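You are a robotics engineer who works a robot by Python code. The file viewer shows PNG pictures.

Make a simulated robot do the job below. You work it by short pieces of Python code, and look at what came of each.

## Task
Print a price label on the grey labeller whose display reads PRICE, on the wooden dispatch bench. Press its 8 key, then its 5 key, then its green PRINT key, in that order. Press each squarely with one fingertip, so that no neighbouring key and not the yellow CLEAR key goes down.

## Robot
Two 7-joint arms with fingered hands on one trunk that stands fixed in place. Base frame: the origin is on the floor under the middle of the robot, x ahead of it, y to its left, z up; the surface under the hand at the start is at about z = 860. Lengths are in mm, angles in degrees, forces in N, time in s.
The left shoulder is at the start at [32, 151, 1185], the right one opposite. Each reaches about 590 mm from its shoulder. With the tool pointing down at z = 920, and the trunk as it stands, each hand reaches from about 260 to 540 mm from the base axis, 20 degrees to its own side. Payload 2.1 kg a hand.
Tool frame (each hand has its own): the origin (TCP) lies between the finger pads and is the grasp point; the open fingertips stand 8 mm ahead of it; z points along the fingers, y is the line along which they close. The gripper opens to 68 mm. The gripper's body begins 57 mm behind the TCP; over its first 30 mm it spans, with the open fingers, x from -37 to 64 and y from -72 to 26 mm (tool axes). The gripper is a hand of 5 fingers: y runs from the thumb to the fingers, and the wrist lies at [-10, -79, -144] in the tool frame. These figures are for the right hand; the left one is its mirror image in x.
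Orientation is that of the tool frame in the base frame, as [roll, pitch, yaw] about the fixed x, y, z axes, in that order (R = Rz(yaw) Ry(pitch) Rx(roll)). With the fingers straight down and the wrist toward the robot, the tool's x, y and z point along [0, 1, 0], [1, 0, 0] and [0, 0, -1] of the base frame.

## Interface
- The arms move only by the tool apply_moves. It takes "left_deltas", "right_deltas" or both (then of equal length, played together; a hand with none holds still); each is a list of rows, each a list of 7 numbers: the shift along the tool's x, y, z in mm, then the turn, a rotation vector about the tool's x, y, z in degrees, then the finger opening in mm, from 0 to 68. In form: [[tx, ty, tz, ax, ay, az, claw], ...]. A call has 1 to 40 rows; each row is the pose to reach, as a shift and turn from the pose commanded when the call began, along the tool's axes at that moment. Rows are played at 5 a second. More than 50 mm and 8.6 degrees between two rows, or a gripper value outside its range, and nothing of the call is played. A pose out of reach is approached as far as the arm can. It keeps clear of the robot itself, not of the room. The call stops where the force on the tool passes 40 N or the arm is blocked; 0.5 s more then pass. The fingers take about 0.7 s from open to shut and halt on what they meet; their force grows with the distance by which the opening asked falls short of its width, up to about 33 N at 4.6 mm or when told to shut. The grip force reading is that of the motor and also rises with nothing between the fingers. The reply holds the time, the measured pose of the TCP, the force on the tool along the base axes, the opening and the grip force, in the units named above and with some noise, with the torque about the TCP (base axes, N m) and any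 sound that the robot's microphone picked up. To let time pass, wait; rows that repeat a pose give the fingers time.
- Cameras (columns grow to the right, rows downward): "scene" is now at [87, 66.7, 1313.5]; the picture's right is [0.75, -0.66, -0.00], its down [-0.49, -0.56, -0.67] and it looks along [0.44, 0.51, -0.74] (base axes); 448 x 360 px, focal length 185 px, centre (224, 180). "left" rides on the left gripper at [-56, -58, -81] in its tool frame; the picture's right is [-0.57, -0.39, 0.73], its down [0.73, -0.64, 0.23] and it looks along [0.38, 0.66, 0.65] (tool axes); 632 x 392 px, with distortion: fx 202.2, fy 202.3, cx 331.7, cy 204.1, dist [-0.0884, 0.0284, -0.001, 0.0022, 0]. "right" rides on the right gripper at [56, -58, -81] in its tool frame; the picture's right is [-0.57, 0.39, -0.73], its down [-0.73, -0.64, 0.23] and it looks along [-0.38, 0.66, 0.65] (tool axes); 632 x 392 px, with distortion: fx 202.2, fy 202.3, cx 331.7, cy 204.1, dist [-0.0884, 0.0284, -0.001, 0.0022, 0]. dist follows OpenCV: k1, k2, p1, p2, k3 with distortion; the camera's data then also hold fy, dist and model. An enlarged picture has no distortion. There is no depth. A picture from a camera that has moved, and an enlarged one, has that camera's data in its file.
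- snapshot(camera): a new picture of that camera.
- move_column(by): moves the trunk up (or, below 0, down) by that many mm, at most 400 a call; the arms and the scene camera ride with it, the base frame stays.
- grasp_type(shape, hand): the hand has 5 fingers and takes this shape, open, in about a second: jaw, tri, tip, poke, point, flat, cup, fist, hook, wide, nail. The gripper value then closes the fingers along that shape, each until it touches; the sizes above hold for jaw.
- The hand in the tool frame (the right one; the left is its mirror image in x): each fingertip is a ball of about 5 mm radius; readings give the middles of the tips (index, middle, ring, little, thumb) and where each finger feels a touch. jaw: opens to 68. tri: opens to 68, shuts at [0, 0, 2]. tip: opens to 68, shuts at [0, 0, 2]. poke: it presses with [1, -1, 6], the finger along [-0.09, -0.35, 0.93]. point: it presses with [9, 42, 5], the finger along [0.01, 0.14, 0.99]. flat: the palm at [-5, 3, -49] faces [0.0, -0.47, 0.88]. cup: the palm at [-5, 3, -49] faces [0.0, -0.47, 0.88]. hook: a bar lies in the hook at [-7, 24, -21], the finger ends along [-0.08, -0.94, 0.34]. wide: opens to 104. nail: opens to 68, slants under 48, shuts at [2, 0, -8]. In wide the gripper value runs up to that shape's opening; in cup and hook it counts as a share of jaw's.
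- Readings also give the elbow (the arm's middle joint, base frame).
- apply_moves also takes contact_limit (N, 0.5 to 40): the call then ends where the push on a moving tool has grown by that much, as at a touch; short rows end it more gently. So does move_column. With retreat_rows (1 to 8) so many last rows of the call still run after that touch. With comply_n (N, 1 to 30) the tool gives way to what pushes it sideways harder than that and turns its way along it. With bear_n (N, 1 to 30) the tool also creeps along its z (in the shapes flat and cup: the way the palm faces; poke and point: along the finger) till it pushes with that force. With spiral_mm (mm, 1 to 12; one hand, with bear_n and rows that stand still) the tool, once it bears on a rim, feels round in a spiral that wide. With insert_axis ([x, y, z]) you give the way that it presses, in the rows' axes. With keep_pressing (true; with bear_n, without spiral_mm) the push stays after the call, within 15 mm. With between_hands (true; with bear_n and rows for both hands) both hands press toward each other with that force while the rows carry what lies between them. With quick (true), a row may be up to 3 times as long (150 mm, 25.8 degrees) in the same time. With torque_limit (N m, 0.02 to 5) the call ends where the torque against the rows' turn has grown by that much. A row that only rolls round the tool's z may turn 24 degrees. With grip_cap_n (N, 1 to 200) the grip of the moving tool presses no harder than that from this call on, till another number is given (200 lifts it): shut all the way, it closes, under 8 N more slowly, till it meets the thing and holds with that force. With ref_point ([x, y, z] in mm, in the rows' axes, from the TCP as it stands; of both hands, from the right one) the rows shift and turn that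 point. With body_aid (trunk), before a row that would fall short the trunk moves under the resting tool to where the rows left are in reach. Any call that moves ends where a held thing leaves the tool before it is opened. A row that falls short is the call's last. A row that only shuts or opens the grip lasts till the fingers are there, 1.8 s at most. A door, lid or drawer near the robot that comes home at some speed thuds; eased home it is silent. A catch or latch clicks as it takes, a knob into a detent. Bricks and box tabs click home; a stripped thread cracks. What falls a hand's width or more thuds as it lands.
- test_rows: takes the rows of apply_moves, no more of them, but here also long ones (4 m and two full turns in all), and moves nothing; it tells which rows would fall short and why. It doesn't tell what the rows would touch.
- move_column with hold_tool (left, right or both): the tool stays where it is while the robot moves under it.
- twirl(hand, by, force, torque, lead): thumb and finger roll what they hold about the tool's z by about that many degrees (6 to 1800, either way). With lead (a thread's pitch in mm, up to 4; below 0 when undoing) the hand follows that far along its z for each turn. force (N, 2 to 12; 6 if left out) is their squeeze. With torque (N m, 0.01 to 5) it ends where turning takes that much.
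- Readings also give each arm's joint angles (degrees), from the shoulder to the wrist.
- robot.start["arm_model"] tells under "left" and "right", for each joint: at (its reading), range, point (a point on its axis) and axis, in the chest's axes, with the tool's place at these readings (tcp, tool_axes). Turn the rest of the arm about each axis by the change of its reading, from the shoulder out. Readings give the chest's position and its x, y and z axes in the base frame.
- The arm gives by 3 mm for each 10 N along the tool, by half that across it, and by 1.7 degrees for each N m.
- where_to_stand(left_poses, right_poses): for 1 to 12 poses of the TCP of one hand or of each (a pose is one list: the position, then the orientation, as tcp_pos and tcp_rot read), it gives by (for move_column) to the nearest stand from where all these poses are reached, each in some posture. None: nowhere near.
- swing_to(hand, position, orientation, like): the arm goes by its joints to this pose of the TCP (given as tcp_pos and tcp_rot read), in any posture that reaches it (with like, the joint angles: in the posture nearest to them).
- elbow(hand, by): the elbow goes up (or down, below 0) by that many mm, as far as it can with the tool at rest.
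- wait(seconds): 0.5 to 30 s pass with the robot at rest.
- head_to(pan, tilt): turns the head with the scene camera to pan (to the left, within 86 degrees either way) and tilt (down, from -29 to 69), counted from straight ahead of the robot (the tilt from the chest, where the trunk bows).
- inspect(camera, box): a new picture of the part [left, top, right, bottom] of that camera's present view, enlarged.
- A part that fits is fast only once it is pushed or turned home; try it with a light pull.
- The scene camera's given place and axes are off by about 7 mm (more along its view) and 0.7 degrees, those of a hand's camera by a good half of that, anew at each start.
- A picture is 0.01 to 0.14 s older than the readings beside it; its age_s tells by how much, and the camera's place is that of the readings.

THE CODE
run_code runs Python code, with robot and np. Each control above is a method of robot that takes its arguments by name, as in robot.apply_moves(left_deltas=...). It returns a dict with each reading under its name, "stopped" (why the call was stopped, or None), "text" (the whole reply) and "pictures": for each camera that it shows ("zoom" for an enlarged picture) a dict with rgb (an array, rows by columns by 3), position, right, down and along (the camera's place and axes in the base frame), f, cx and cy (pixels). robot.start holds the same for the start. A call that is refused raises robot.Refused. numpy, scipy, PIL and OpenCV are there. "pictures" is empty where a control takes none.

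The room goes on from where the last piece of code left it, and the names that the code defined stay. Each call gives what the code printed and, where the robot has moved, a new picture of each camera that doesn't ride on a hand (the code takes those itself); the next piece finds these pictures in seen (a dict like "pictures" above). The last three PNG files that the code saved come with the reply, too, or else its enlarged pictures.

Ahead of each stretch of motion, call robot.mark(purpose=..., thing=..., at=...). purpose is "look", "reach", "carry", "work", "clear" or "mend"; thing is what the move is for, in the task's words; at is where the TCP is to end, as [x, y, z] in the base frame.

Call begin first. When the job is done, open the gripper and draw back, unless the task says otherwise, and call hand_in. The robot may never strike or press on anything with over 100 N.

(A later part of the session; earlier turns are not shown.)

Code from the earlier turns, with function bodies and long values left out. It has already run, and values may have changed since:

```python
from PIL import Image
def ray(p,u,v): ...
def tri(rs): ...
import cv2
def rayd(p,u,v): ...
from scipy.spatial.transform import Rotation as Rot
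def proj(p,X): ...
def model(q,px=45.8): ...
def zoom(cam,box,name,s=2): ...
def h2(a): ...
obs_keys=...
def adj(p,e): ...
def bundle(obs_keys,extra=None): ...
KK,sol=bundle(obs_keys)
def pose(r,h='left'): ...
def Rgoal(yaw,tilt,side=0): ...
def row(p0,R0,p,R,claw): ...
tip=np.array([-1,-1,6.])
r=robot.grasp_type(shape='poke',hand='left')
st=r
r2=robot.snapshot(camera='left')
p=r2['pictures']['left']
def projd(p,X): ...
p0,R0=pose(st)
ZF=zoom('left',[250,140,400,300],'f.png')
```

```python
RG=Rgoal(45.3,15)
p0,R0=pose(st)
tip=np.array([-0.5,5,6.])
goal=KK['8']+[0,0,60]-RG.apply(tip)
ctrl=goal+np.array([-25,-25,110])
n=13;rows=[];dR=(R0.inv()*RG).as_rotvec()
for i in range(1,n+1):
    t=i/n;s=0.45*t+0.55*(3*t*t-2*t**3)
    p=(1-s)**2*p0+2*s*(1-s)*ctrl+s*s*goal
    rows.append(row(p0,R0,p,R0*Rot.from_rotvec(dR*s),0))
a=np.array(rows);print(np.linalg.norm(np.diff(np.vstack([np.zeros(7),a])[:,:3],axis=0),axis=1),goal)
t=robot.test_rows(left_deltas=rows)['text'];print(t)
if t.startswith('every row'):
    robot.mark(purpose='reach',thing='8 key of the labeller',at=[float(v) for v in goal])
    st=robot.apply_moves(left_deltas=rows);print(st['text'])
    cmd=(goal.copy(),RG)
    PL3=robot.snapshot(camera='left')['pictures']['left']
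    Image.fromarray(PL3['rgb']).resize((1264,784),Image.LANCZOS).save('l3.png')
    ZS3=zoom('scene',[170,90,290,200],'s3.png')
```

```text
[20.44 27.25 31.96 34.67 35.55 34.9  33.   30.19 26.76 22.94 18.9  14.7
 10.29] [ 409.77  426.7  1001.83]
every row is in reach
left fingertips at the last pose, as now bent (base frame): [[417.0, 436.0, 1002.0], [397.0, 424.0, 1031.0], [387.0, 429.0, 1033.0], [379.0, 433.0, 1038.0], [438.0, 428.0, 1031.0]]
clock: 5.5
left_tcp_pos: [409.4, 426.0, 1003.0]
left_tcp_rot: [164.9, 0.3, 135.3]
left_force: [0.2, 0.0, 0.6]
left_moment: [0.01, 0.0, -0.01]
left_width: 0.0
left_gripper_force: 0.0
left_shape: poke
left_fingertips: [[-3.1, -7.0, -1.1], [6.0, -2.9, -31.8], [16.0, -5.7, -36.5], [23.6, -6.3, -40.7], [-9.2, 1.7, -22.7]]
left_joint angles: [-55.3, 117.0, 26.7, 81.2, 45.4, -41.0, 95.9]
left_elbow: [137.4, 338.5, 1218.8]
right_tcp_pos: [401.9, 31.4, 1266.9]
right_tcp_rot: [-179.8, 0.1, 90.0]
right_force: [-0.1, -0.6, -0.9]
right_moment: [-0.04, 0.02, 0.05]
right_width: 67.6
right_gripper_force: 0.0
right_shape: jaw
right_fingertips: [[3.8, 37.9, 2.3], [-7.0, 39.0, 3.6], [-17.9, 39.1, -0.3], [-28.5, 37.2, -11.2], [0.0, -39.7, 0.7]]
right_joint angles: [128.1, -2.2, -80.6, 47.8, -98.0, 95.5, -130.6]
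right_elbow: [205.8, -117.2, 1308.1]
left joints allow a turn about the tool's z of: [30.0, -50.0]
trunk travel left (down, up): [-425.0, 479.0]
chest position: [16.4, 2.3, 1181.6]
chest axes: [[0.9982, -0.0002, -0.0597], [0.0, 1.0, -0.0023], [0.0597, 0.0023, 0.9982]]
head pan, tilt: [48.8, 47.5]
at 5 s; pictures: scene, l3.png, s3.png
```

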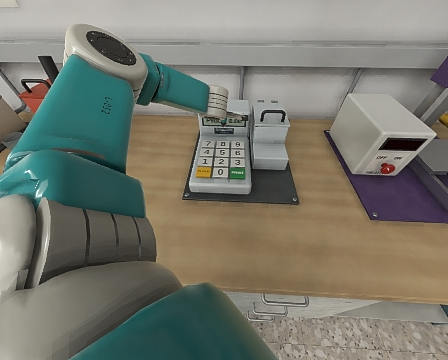

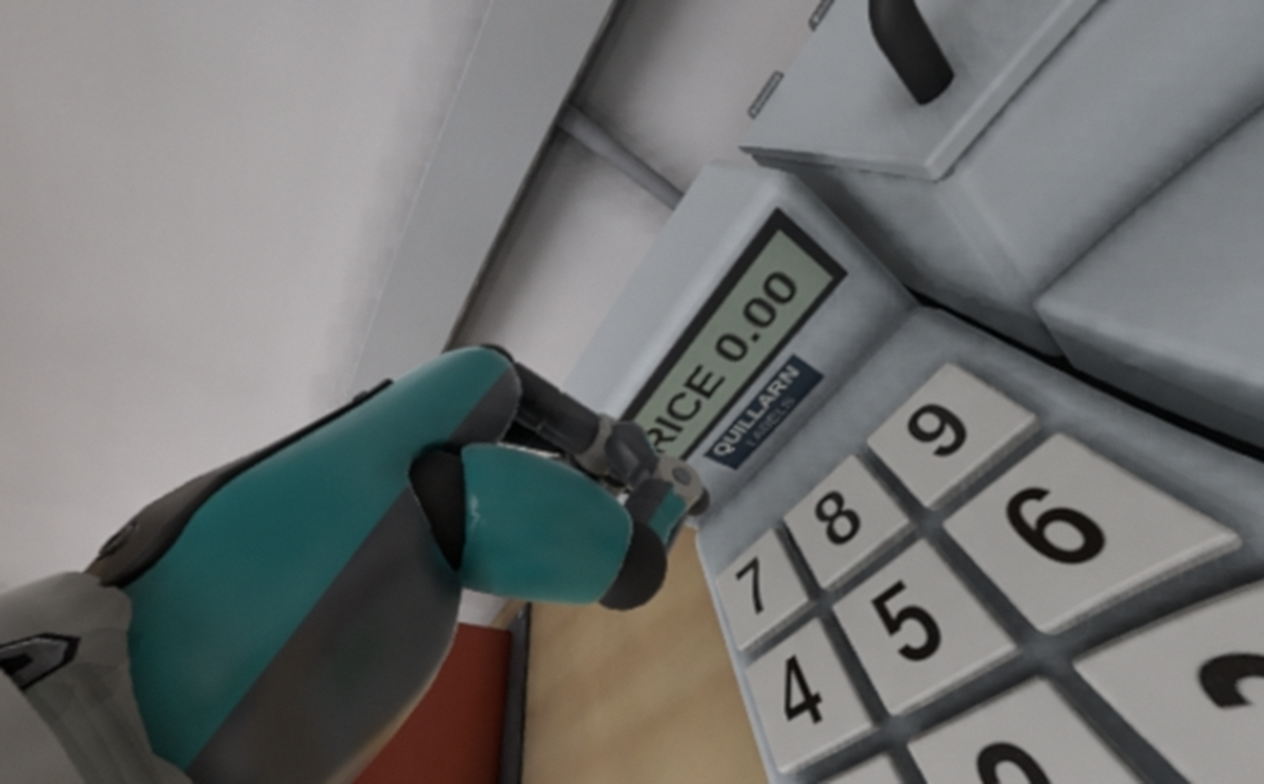

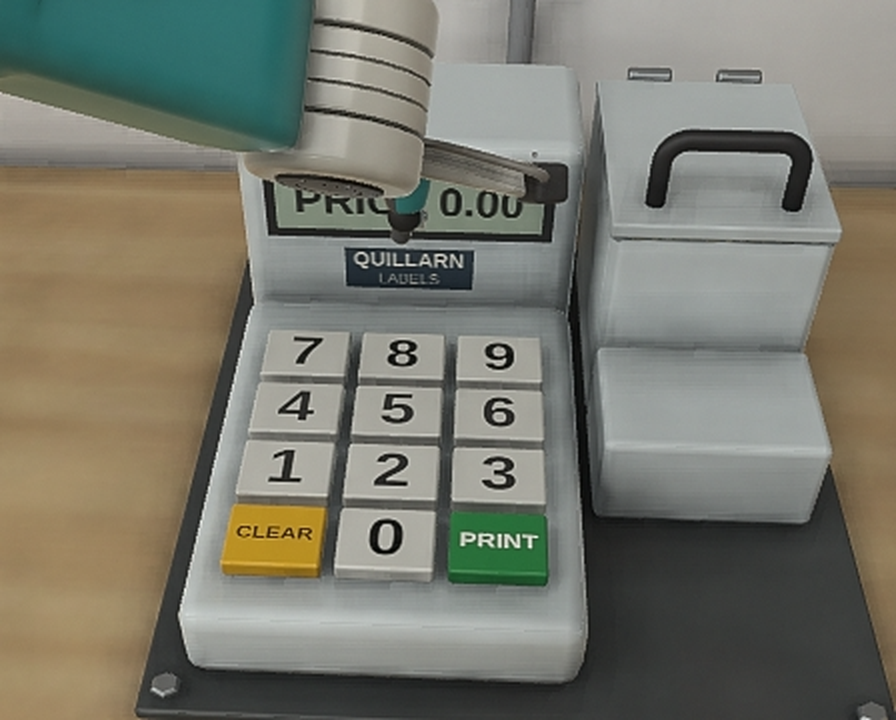

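```python
print(robot.test_rows(left_deltas=[[0,0,0,0,0,0,0]])['text'])
ZL3=zoom('left',[335,170,560,385],'l4.png')
print({a:b for a,b in ZL3.items() if a!='rgb'})
ZL4=zoom('left',[270,190,390,320],'l5.png')
p1,R1=pose(st)
for t in st['left_fingertips']: print(t,p1+R1.apply(t),projd(ZL4,p1+R1.apply(t))*2, projd(ZS3,p1+R1.apply(t))*2)
m,_=model(sol.x[:9],sol.x[9])
A=adj(ZL3,sol.x[16:22])
for k in '789456': print(k,[ (proj(A,X)*2).round(0).tolist() for X in m[k]])
```

```text
every row is in reach
left fingertips at the last pose, as now bent (base frame): [[405.0, 420.0, 1003.0], [396.0, 423.0, 1033.0], [387.0, 428.0, 1037.0], [379.0, 432.0, 1042.0], [412.0, 418.0, 1027.0]]
{'position': array([ 395.5,  332.1, 1068.3]), 'right': array([ 0.28, -0.53, -0.8 ]), 'down': array([-0.91,  0.12, -0.39]), 'along': array([ 0.3 ,  0.84, -0.45]), 'f': 342.4, 'cx': 107.3, 'cy': 60.9, 'age_s': 0.026}
[-3.1, -7.0, -1.1] [ 406.65  418.81 1002.25] [750.38 367.82] [426.28 268.97]
[6.0, -2.9, -31.8] [ 397.23  422.45 1032.91] [397.9  371.85] [405.02 211.84]
[16.0, -5.7, -36.5] [ 387.34  426.71 1036.67] [292.14 478.54] [381.01 208.05]
[23.6, -6.3, -40.7] [ 380.75  430.88 1040.53] [199.4  543.76] [362.64 201.35]
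[-9.2, 1.7, -22.7] [ 412.85  416.57 1025.41] [570.97 215.34] [440.67 220.12]
7 [[269.0, 431.0], [369.0, 338.0], [433.0, 477.0], [309.0, 572.0]]
8 [[386.0, 322.0], [510.0, 207.0], [615.0, 336.0], [455.0, 460.0]]
9 [[532.0, 186.0], [688.0, 40.0], [859.0, 148.0], [644.0, 314.0]]
4 [[318.0, 605.0], [448.0, 509.0], [552.0, 735.0], [380.0, 824.0]]
5 [[471.0, 492.0], [640.0, 367.0], [824.0, 593.0], [583.0, 718.0]]
6 [[671.0, 344.0], [901.0, 174.0], [1231.0, 382.0], [870.0, 570.0]]
at 5 s; pictures: scene, l4.png, l5.png
```

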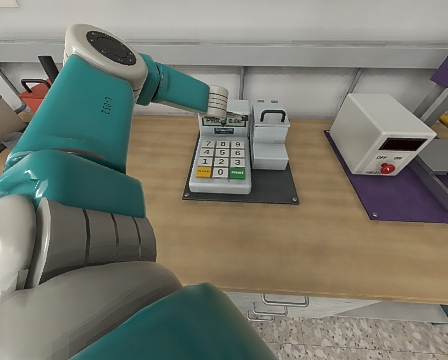

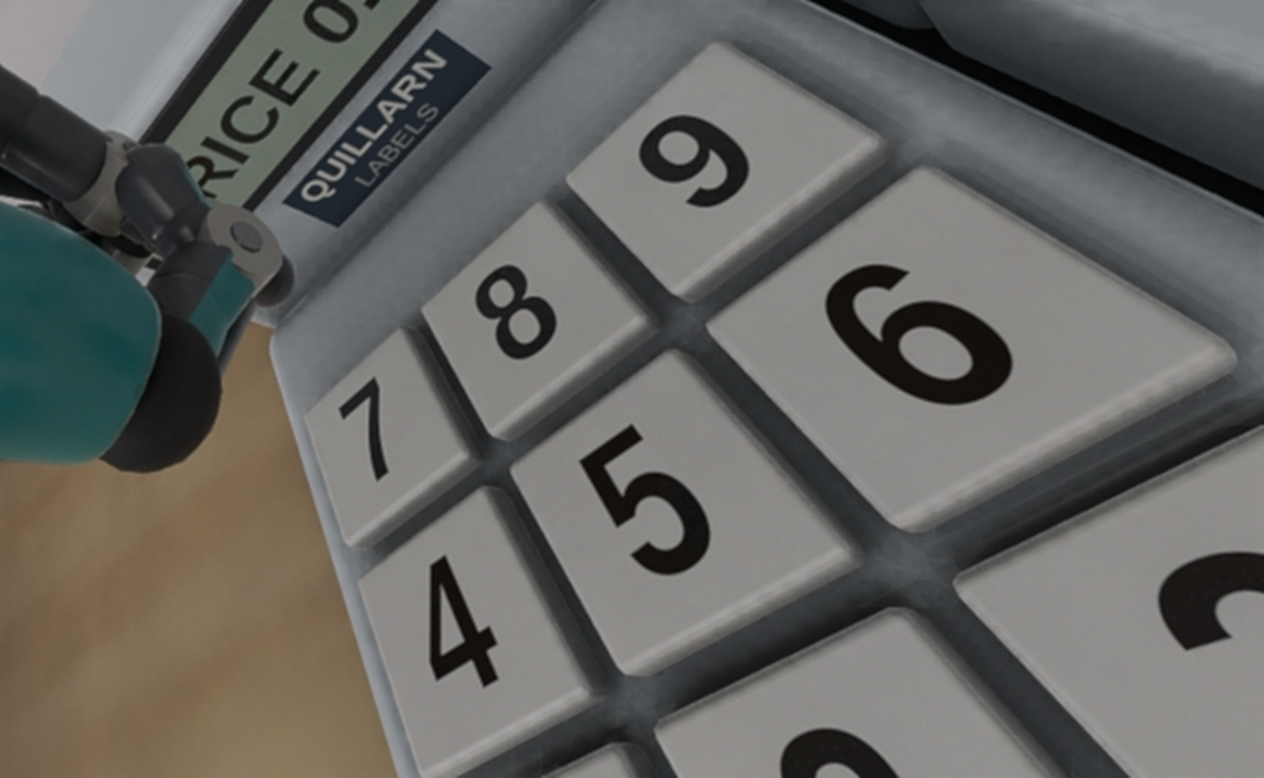

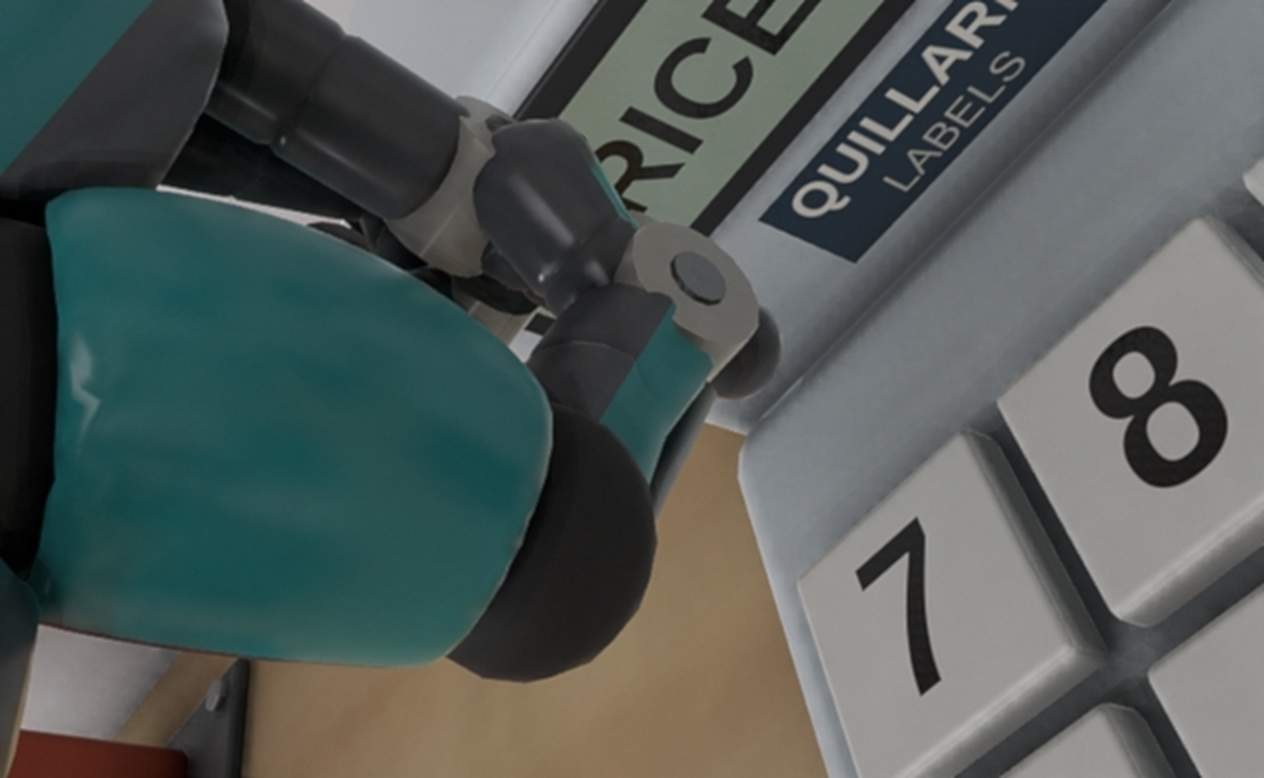

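```python
C3={'8':[(421,314),(541,201),(648,316),(496,432)],'9':[(566,177),(717,41),(884,139),(680,294)],'5':[(509,467),(672,348),(853,550),(622,668)],'6':[(706,323),(925,166),(1232,350),(898,522)],'7':[(303,413),(402,327),(472,452),(349,541)],'4':[(358,577),(485,485),(594,689)]}
obs2=obs_keys+[('left',ZL3,k,i,o) for k in C3 for i,o in enumerate(C3[k])]
tipw=p1+R1.apply(st['left_fingertips'][0])
def extra(x,E,A):
    return list((proj(A('left',ZL4),tipw)-h2((731,350)))/6)+list((proj(A('scene',ZS3),tipw)-h2((401,234)))/2.5)
KK1,sol1=bundle(obs2)
print({k:KK1[k] for k in '85P'})
KK2,sol2=bundle(obs2,extra)
print({k:KK2[k] for k in '85P'},sol2.fun[-4:],tipw)
```

```text
rms 0.5654834634599409 pad [422.9  436.44 919.76   0.35   0.   -44.76  43.63  42.92  36.61  49.93] sd [1.03 1.09 1.9 ]
[[ 6.82  5.31 -2.43 -0.76  0.38  0.5 ]
 [-1.66  0.1   3.93 -0.39  0.47  0.01]
 [ 0.55  0.22  3.52 -0.15  0.24  0.03]]
boltR [447.84 154.43 873.77]
boltL [225.2  373.79 876.76]
lidFR [583.51 300.95 988.89]
lidFL [505.03 376.14 989.14]
plateFR [449.53 138.38 866.86]
purpleBL [845.33 276.6  864.46]
dispTL [413.14 532.52 995.95]
dispTR [522.1  429.16 993.85]
dispBL [413.61 533.41 950.21]
dispBR [521.62 428.25 948.5 ]
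towerFL [410.44 545.49 998.4 ]
towerFR [530.63 423.39 999.9 ]
{'8': array([422.9 , 436.44, 919.76]), '5': array([392.18, 405.46, 919.49]), 'P': array([366.18, 308.35, 918.96])}
rms 0.5721327706856175 pad [422.67 436.32 916.96   0.34  -0.01 -44.81  43.71  43.01  36.69  50.03] sd [0.71 1.05 1.26]
[[ 6.28  7.09 -1.96 -0.81  0.42  0.52]
 [ 0.41  1.57  4.61 -0.3   0.46 -0.01]
 [ 0.04  0.78  4.35 -0.22  0.25 -0.04]]
boltR [447.69 153.66 870.75]
boltL [224.59 373.7  873.84]
lidFR [583.75 300.6  986.18]
lidFL [505.05 376.01 986.44]
plateFR [449.39 137.56 863.82]
purpleBL [845.73 275.77 861.76]
dispTL [412.81 532.49 993.34]
dispTR [522.15 429.08 991.11]
dispBL [413.33 533.38 947.5 ]
dispBR [521.68 428.13 945.66]
towerFL [410.11 545.49 995.79]
towerFR [530.72 423.31 997.16]
{'8': array([422.67, 436.32, 916.96]), '5': array([391.87, 405.31, 916.7 ]), 'P': array([365.76, 308.02, 916.2 ])} [ 0.86  0.55 -0.01  0.5 ] [ 406.65  418.81 1002.25]
at 5 s; pictures: none, as the robot has not moved
```

```python
fw=np.array([0.705,0.709,0])
def tipnow(r):
    p,R=pose(r);return p+R.apply(r['left_fingertips'][0])
def brief(r):
    print('\n'.join(l for l in r['text'].split('\n') if not l.startswith(('right','chest','trunk','head'))));print('tip',tipnow(r))
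def go(pts,**kw):
    global cmd
    rows=[row(cmd[0],cmd[1],p,RG,0) for p in pts]
    r=robot.apply_moves(left_deltas=rows,**kw)
    cmd=(np.array(pts[-1]),RG)
    return r
off=tipnow(st)-cmd[0]
H=11
hov={k:KK2[k]+1.5*fw+[0,0,5+H]-off for k in '85P'}
a,b=cmd[0],hov['8'];c=b+[0,0,35]
pts=[(1-s)**2*a+2*s*(1-s)*c+s*s*b for s in (0.15,0.4,0.66,0.88,1)]
t=robot.test_rows(left_deltas=[row(cmd[0],RG,p,RG,0) for p in pts+[b-[0,0,20]]])['text'];print(t)
if t.startswith('every row'):
    robot.mark(purpose='reach',thing='8 key of the labeller',at=[float(v) for v in b])
    st=go(pts);brief(st)
    ZL5=zoom('left',[250,130,500,380],'l6.png')
    ZS5=zoom('scene',[180,100,270,190],'s6.png')
    print(proj(adj(ZL5,sol2.x[16:22]),KK2['8'])*2)
```

```text
left hand would fall short: row 3, 4, 5, 6 (row 3: joint 1 at its end (1 is at the shoulder); short by 10.0 mm and 0.0 degrees; another posture of the arm reaches the last pose; with body_aid the robot looks for a place from which the rows are in reach)
left fingertips at the last pose, as now bent (base frame): [[423.0, 438.0, 914.0], [414.0, 442.0, 944.0], [404.0, 447.0, 948.0], [397.0, 451.0, 953.0], [429.0, 436.0, 937.0]]
at 5 s; pictures: scene
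```

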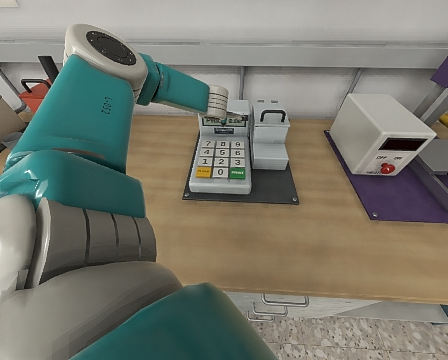

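```python
tl=np.array(st['left_fingertips'][0])
def seq(R,dz=0):
    T=[]
    for k in '85P':
        h=KK2[k]+1.5*fw+[0,0,5+H+dz]-R.apply(tl)
        T+=[h,h-[0,0,20],h]
    return T
for yaw,tilt,side,dz in[(45.3,15,0,0),(45.3,22,0,0),(45.3,28,0,0),(35,20,0,0),(25,20,0,0),(55,20,0,0),(45.3,20,8,0),(45.3,20,-8,0),(45.3,15,0,40),(45.3,15,0,60),(45.3,20,0,60)]:
    R=Rgoal(yaw,tilt,side)
    print(yaw,tilt,side,dz,robot.test_rows(left_deltas=[row(cmd[0],RG,p,R,0) for p in seq(R,dz)])['text'].split('\n')[0][:200])
ps=robot.start['pictures']['scene']
E=[]
for u,v in[(225,290),(440,303)]:
    o,d=ray(ps,u,v);E.append(o+d*(860-o[2])/d[2])
print(E, np.cross((E[1]-E[0])[:2]/np.linalg.norm((E[1]-E[0])[:2]),E[0][:2]))
print(robot.where_to_stand(left_poses=[list(map(float,list(p)+list(RG.as_euler('xyz',degrees=True)))) for p in seq(RG)])['text'])
```

```text
45.3 15 0 0 left hand would fall short: row 1, 2, 3, 5 (row 1: joint 1 at its end (1 is at the shoulder); short by 29.0 mm and 0.0 degrees; another posture of the arm reaches the last pose; with body_aid the robo
45.3 22 0 0 left hand would fall short: row 1, 2, 3, 4, 5, 6, 8 (row 1: joint 1 at its end (1 is at the shoulder); short by 30.0 mm and 3.0 degrees; another posture of the arm reaches the last pose; with body_aid
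45.3 28 0 0 left hand would fall short: row 1, 2, 3, 4, 5, 6, 7, 8, 9 (row 1: joint 1 at its end (1 is at the shoulder); short by 29.0 mm and 5.0 degrees; another posture of the arm reaches the last pose; with bo
35 20 0 0 left hand would fall short: row 1, 2, 3, 5, 8 (row 1: joint 1 at its end (1 is at the shoulder); short by 30.0 mm and 5.0 degrees; another posture of the arm reaches the last pose; with body_aid the r
25 20 0 0 left hand would fall short: row 1, 2, 3, 5 (row 1: joint 1 at its end (1 is at the shoulder); short by 32.0 mm and 9.0 degrees; another posture of the arm reaches the last pose; with body_aid the robo
55 20 0 0 left hand would fall short: row 1, 2, 3, 4, 5, 6, 8 (row 1: joint 1 at its end (1 is at the shoulder); short by 30.0 mm and 5.0 degrees; another posture of the arm reaches the last pose; with body_aid
45.3 20 8 0 left hand would fall short: row 1, 2, 3, 4, 5, 6, 8 (row 1: joint 1 at its end (1 is at the shoulder); short by 30.0 mm and 4.0 degrees; another posture of the arm reaches the last pose; with body_aid
45.3 20 -8 0 left hand would fall short: row 1, 2, 3, 5, 8 (row 1: joint 1 at its end (1 is at the shoulder); short by 30.0 mm and 4.0 degrees; another posture of the arm reaches the last pose; with body_aid the r
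45.3 15 0 40 left hand would fall short: row 2 (row 2: joint 1 at its end (1 is at the shoulder); short by 17.0 mm and 0.0 degrees; another posture of the arm reaches the last pose; with body_aid the robot looks f
45.3 15 0 60 every row is in reach
45.3 20 0 60 every row is in reach
[array([148.92, 134.79, 860.  ]), array([ 467.33, -175.57,  860.  ])] 200.47141783738635
by: -200.0
at 5 s; pictures: scene
```

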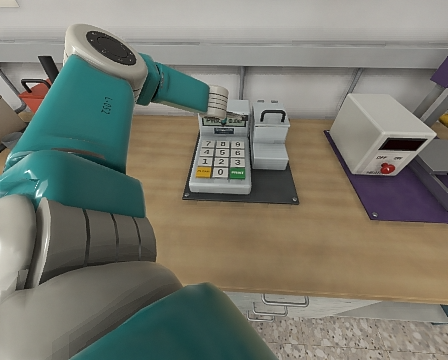

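```python
robot.mark(purpose='reach',thing='8 key of the labeller',at=[float(cmd[0][0]),float(cmd[0][1]),float(cmd[0][2]-60)])
st=robot.move_column(by=-60);print(st['text']);print(tipnow(st))
p1,R1=pose(st)
print(robot.test_rows(left_deltas=[row(p1,R1,p,RG,0) for p in seq(RG)])['text'])
ZL5=zoom('left',[250,130,500,380],'l6.png')
A=adj(ZL5,sol2.x[16:22]);m,_=model(sol2.x[:9],sol2.x[9])
for k in '895': print(k,[ (proj(A,X)*2).round(0).tolist() for X in m[k]])
```

```text
clock: 6.8
left_tcp_pos: [408.0, 425.8, 944.3]
left_tcp_rot: [164.8, 0.4, 135.3]
left_force: [0.7, -0.5, -0.5]
left_moment: [0.03, 0.01, 0.02]
left_width: 0.0
left_gripper_force: 0.0
left_shape: poke
left_fingertips: [[-3.1, -7.0, -1.1], [6.0, -2.9, -31.8], [16.0, -5.7, -36.5], [23.6, -6.3, -40.7], [-9.4, 1.2, -22.4]]
left_joint angles: [-53.4, 115.1, 26.6, 83.3, 43.3, -41.9, 96.4]
left_elbow: [134.8, 346.1, 1158.3]
right_tcp_pos: [402.3, 31.7, 1207.6]
right_tcp_rot: [-179.8, 0.1, 89.9]
right_force: [-0.7, 0.3, 0.5]
right_moment: [-0.02, 0.01, -0.05]
right_width: 67.6
right_gripper_force: 0.1
right_shape: jaw
right_fingertips: [[3.8, 37.9, 2.3], [-7.0, 39.0, 3.6], [-17.9, 39.1, -0.3], [-28.5, 37.2, -11.2], [0.0, -39.7, 0.7]]
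right_joint angles: [130.6, -0.2, -83.6, 52.3, -94.6, 94.5, -127.7]
right_elbow: [212.6, -125.4, 1256.5]
trunk travel left (down, up): [-365.0, 539.0]
chest position: [21.7, 3.6, 1125.4]
chest axes: [[0.9967, -0.0002, -0.0813], [0.0, 1.0, -0.0024], [0.0813, 0.0024, 0.9967]]
head pan, tilt: [48.8, 47.5]
[405.25 418.61 943.55]
every row is in reach
left fingertips at the last pose, as now bent (base frame): [[367.0, 310.0, 931.0], [358.0, 314.0, 961.0], [348.0, 318.0, 966.0], [341.0, 322.0, 970.0], [373.0, 307.0, 955.0]]
8 [[526.0, 321.0], [634.0, 199.0], [708.0, 304.0], [565.0, 440.0]]
9 [[654.0, 177.0], [796.0, 17.0], [937.0, 84.0], [735.0, 278.0]]
5 [[575.0, 470.0], [727.0, 330.0], [872.0, 534.0], [646.0, 682.0]]
at 7 s; pictures: scene, l6.png
```

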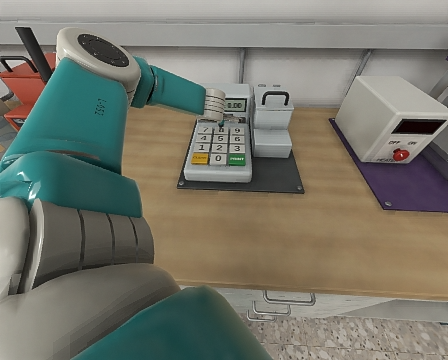

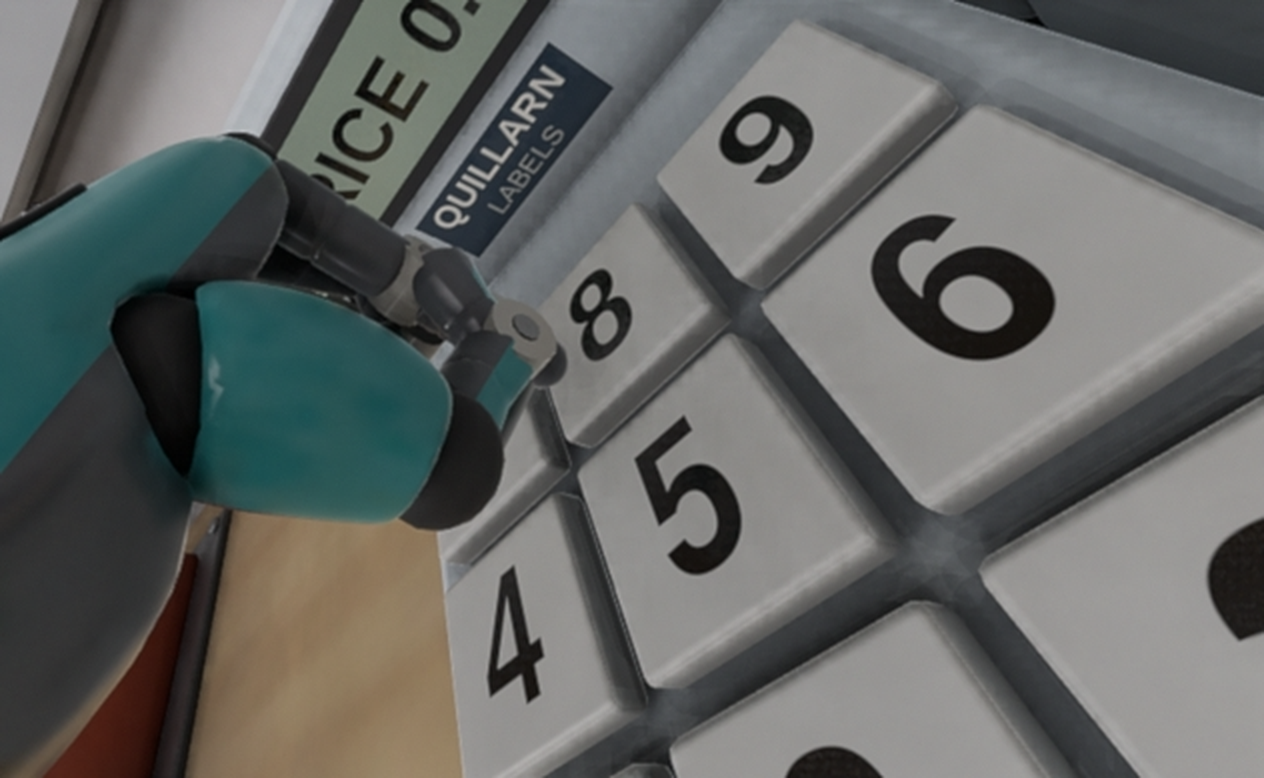

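```python
cmd=(pose(st)[0],RG)
def over(k,lift=0,ss=(0.3,0.75,1)):
    global st
    d=KK2[k]+1.5*fw+[0,0,5+H]-tipnow(st)
    a=cmd[0];b=a+d
    pts=[a+d*s+np.array([0,0,lift*4*s*(1-s)]) for s in ss]
    robot.mark(purpose='reach',thing=NAME[k],at=[float(v) for v in pose(st)[0]+d])
    st=go(pts);print('over',k,st['stopped'],tipnow(st),st['left_force'])
def press(k,limit=8,depth=11):
    global st,cmd
    gap=tipnow(st)[2]-5-KK2[k][2]
    zs=[-(gap-3)/2,-(gap-3)]+list(-np.arange(gap-1.5,gap+depth+.01,1.5))
    zs+=[zs[-1]+8,zs[-1]+gap+7]
    robot.mark(purpose='work',thing=NAME[k],at=[float(v) for v in pose(st)[0]-[0,0,gap+3]])
    st=go([cmd[0]+[0,0,z] for z in zs],contact_limit=limit,retreat_rows=2)
    brief(st);cmd=(pose(st)[0],RG)
NAME={'8':'8 key of the labeller','5':'5 key of the labeller','P':'green PRINT key of the labeller'}
over('8')
if np.linalg.norm((tipnow(st)-KK2['8']-1.5*fw)[:2])<4 and not st['stopped']:
    press('8')
ZL6=zoom('left',[250,80,520,360],'l7.png')
ZS6=zoom('scene',[170,80,280,190],'s7.png')
```

```text
over 8 None [425.85 439.31 932.97] [0.3, 0.2, 0.0]
clock: 11.0
left_tcp_pos: [425.8, 445.3, 938.0]
left_tcp_rot: [165.0, 0.4, 135.4]
left_force: [-0.2, -0.9, 0.2]
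left_moment: [0.0, -0.01, 0.02]
left_width: 0.0
left_gripper_force: 0.0
left_shape: poke
left_fingertips: [[-0.5, 4.4, 3.7], [6.0, -2.9, -31.8], [16.0, -5.7, -36.5], [23.6, -6.3, -40.7], [-4.3, -2.1, -26.7]]
left_joint angles: [-59.2, 123.9, 21.4, 69.2, 52.8, -30.5, 96.1]
left_elbow: [167.7, 328.5, 1162.4]
left joints allow a turn about the tool's z of: [50.0, -30.0]
a touch in row 9; it went on from row 12
heard: click
tip [429.82 448.65 935.57]
at 11 s; pictures: scene, l7.png, s7.png
```

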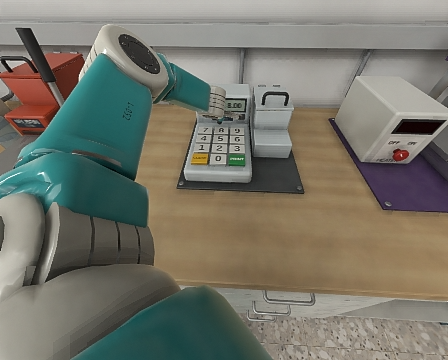

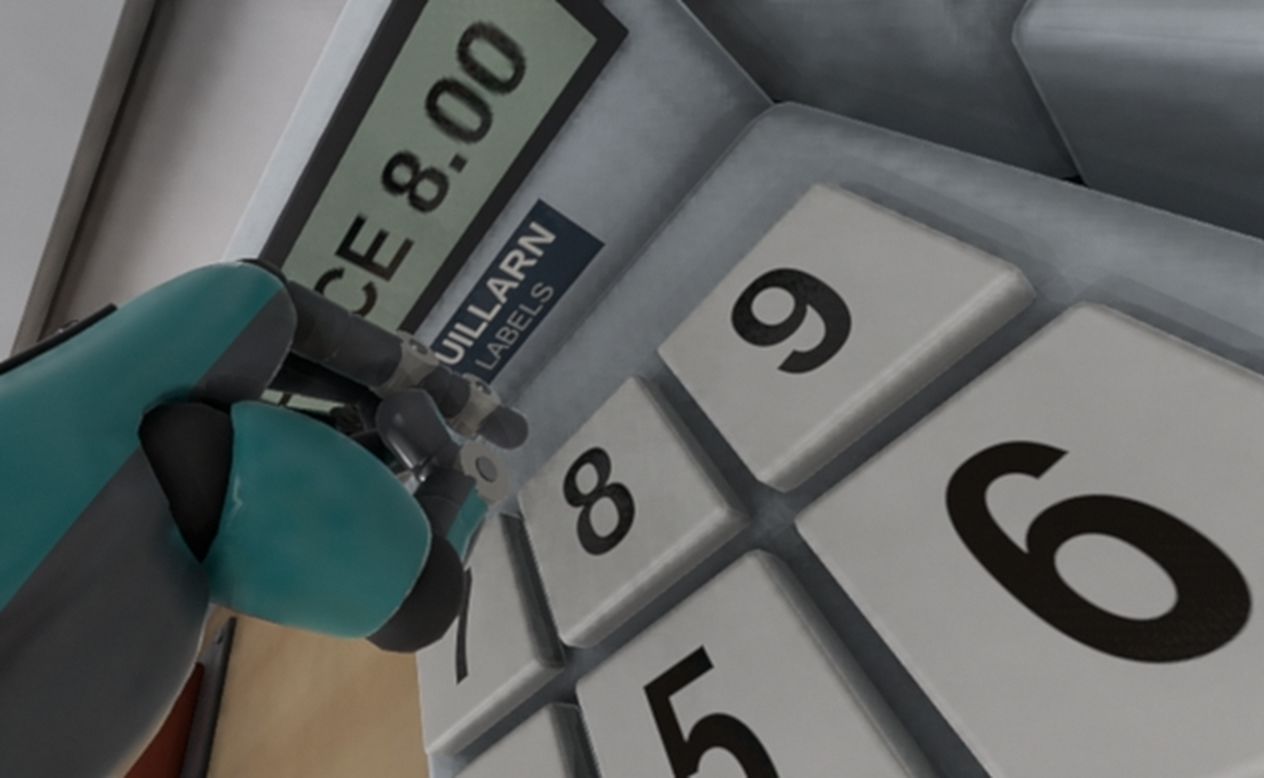

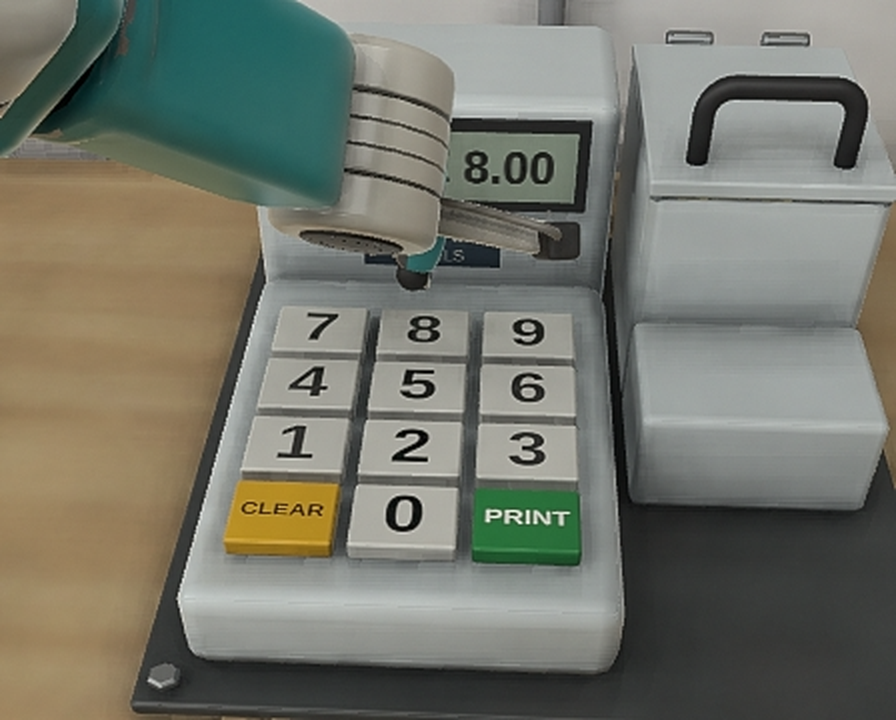

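```python
over('5',lift=2,ss=(0.2,0.55,0.87,1))
print(st['left_fingertips'])
if np.linalg.norm((tipnow(st)-KK2['5']-1.5*fw)[:2])<5 and not st['stopped']:
    press('5')
ZL7=zoom('left',[250,80,520,360],'l8.png')
ZS7=zoom('scene',[170,80,280,190],'s8.png')
```

```text
over 5 None [392.13 400.36 935.15] [-0.3, 0.0, 1.4]
[[-2.3, -0.5, 1.8], [6.0, -2.9, -31.8], [16.0, -5.7, -36.5], [23.6, -6.3, -40.7], [-4.3, -2.1, -26.7]]
at 12 s; pictures: scene, l8.png, s8.png
```

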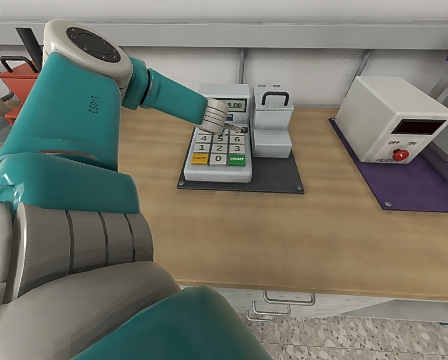

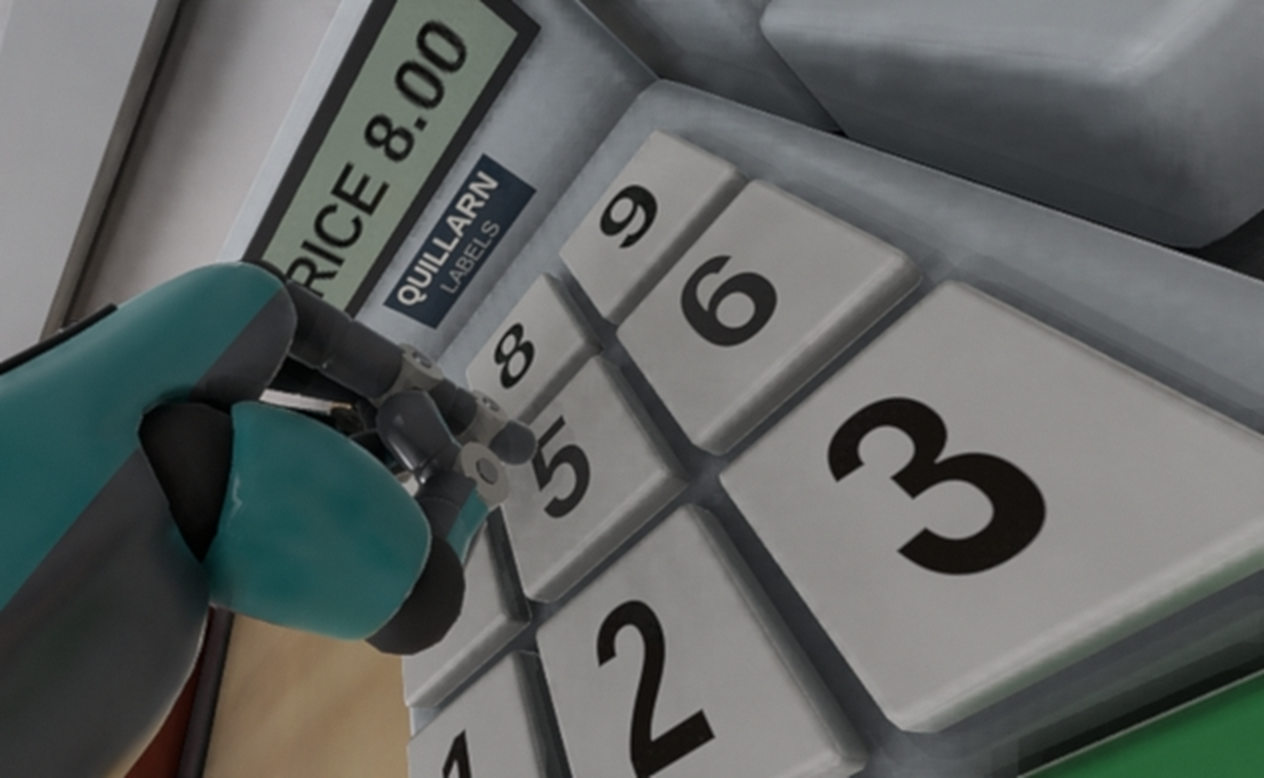

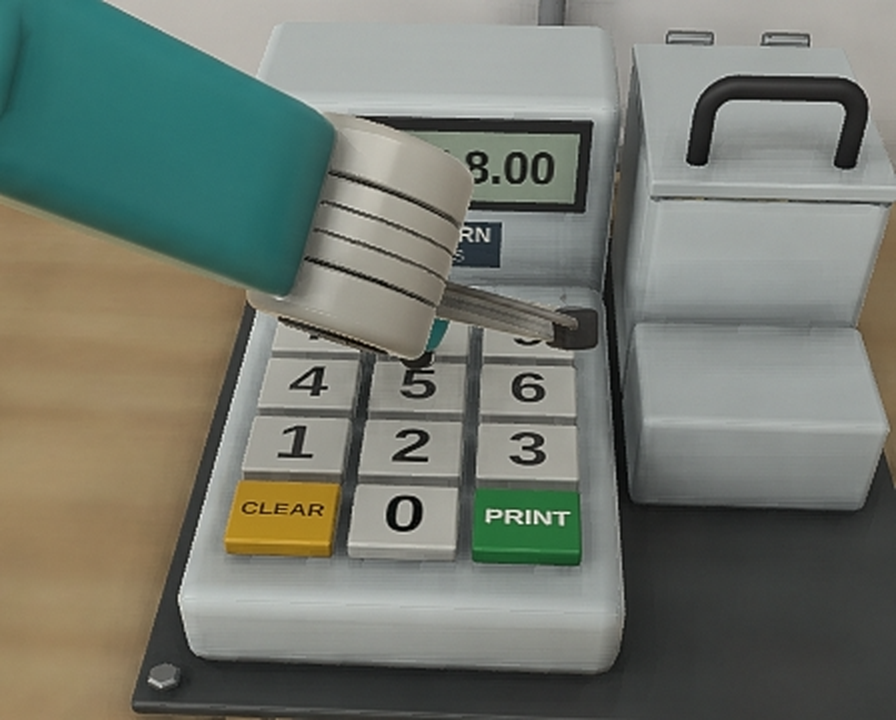

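```python
def press(k,limit=8,depth=11):
    global st,cmd
    t=tipnow(st);gap=t[2]-5-KK2[k][2]
    d=KK2[k]-t;d[2]=0
    zs=[-(gap-3)/2,-(gap-3)]+list(-np.arange(gap-1.5,gap+depth+.01,1.5))
    zs+=[zs[-1]+8,zs[-1]+gap+7]
    pts=[cmd[0]+d*(0.8 if i==0 else 1)+[0,0,z] for i,z in enumerate(zs)]
    robot.mark(purpose='work',thing=NAME[k],at=[float(v) for v in pose(st)[0]+d-[0,0,gap+3]])
    st=go(pts,contact_limit=limit,retreat_rows=2)
    brief(st);cmd=(pose(st)[0],RG)
press('5')
ZL7=zoom('left',[250,80,520,360],'l8.png')
ZS7=zoom('scene',[170,80,280,190],'s8.png')
```

```text
clock: 15.4
left_tcp_pos: [389.0, 407.6, 942.2]
left_tcp_rot: [164.9, 0.4, 135.2]
left_force: [0.4, -0.2, 0.1]
left_moment: [0.0, 0.0, -0.01]
left_width: 0.0
left_gripper_force: 0.0
left_shape: poke
left_fingertips: [[-1.6, 2.2, 2.6], [6.0, -2.9, -31.8], [16.0, -5.7, -36.5], [23.6, -6.3, -40.7], [-4.3, -2.1, -26.7]]
left_joint angles: [-45.3, 113.4, 18.7, 94.3, 37.8, -47.1, 103.9]
left_elbow: [124.9, 346.6, 1168.5]
left joints allow a turn about the tool's z of: [100.0, -80.0]
a touch in row 8; it went on from row 12
heard: click
tip [392.12 408.45 940.27]
at 15 s; pictures: scene, l8.png, s8.png
```

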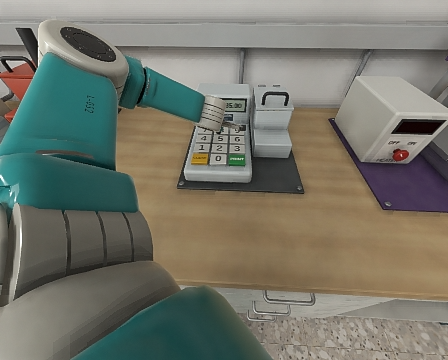

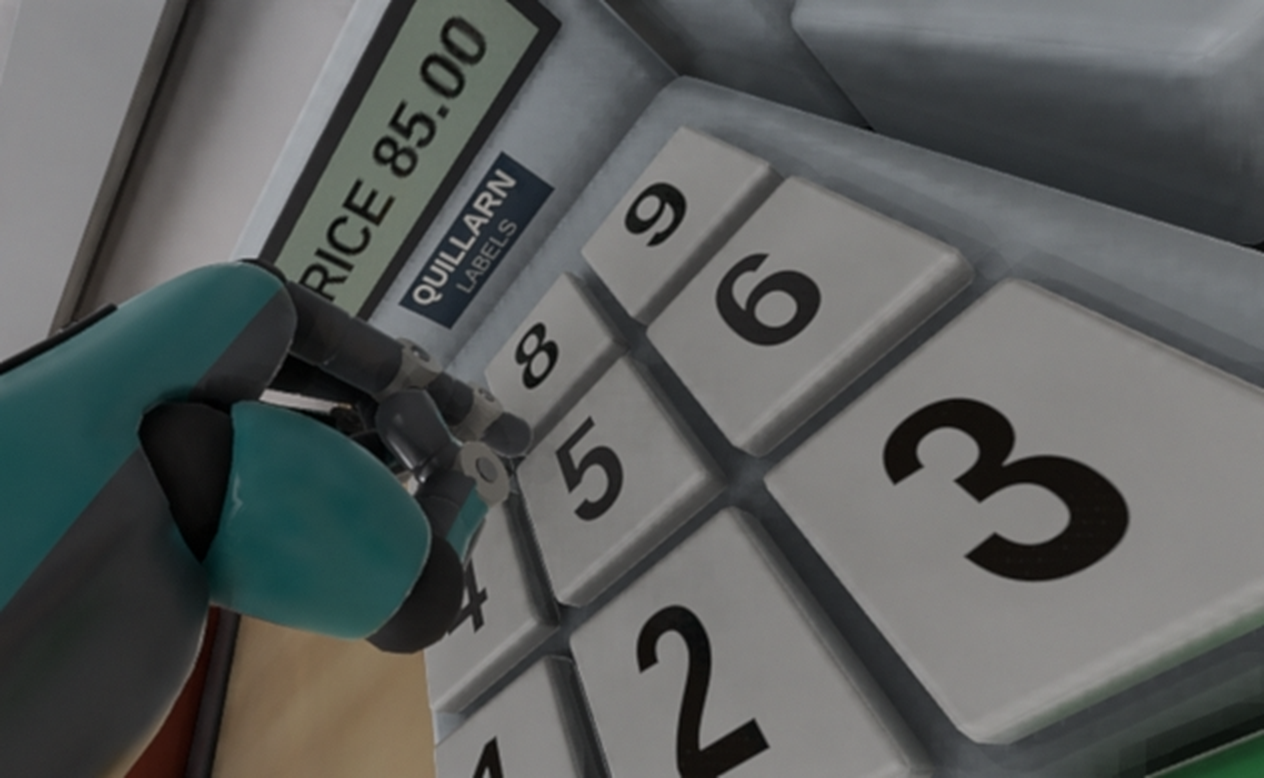

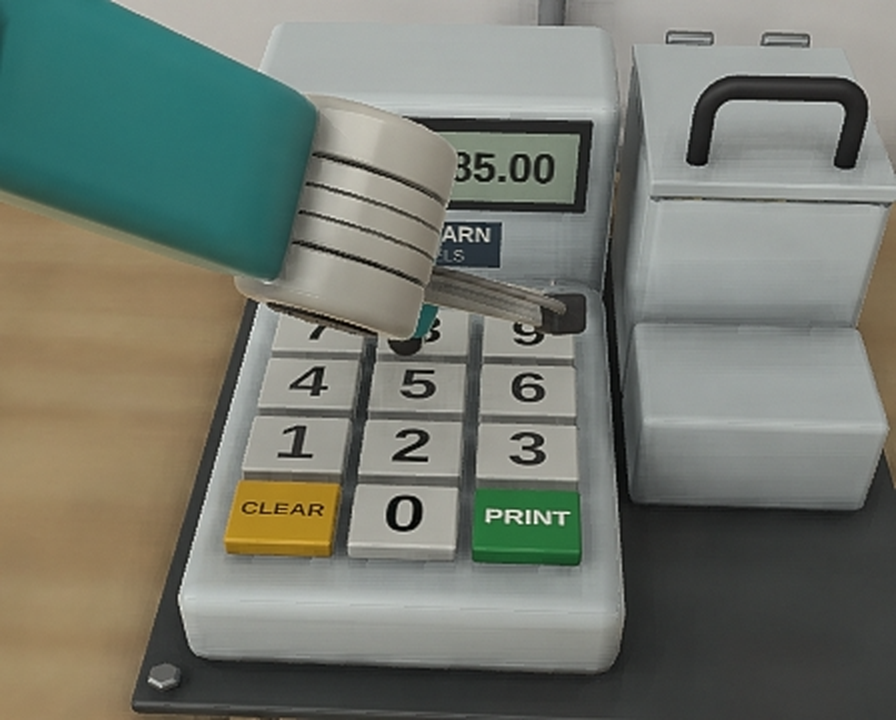

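```python
d=KK2['P']+[0,0,5+H]-tipnow(st)
t=robot.test_rows(left_deltas=[row(cmd[0],RG,cmd[0]+x,RG,0) for x in (d/2,d,d-[0,0,23])])['text'];print(t)
if t.startswith('every row'):
    over('P',lift=5,ss=(0.12,0.36,0.66,0.9,1))
    print(st['left_fingertips'])
    if np.linalg.norm((tipnow(st)-KK2['P'])[:2])<8 and not st['stopped']:
        press('P')
ZL8=zoom('left',[250,60,560,380],'l9.png')
ZS8=zoom('scene',[170,75,315,200],'s9.png')
```

```text
every row is in reach
left fingertips at the last pose, as now bent (base frame): [[365.0, 308.0, 909.0], [351.0, 304.0, 939.0], [342.0, 309.0, 944.0], [335.0, 313.0, 948.0], [360.0, 299.0, 936.0]]
over P None [367.79 307.59 931.27] [-0.2, -0.2, -0.4]
[[-1.9, 1.1, 2.1], [6.0, -2.9, -31.8], [16.0, -5.7, -36.5], [23.6, -6.3, -40.7], [-4.3, -2.1, -26.7]]
clock: 20.6
left_tcp_pos: [362.2, 308.7, 939.5]
left_tcp_rot: [164.9, 0.4, 135.2]
left_force: [-1.2, -0.6, 0.1]
left_moment: [0.01, 0.03, 0.01]
left_width: 0.0
left_gripper_force: 0.1
left_shape: poke
left_fingertips: [[-2.2, 0.0, 1.9], [6.0, -2.9, -31.8], [16.0, -5.7, -36.5], [23.6, -6.3, -40.7], [-4.3, -2.1, -26.7]]
left_joint angles: [-47.8, 118.7, 23.7, 119.5, 33.8, -70.8, 121.6]
left_elbow: [141.6, 338.2, 1178.4]
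left joints allow a turn about the tool's z of: [360.0, -90.0]
a touch in row 9; it went on from row 12
heard: click
tip [364.12 307.49 937.68]
at 21 s; pictures: scene, l9.png, s9.png
```

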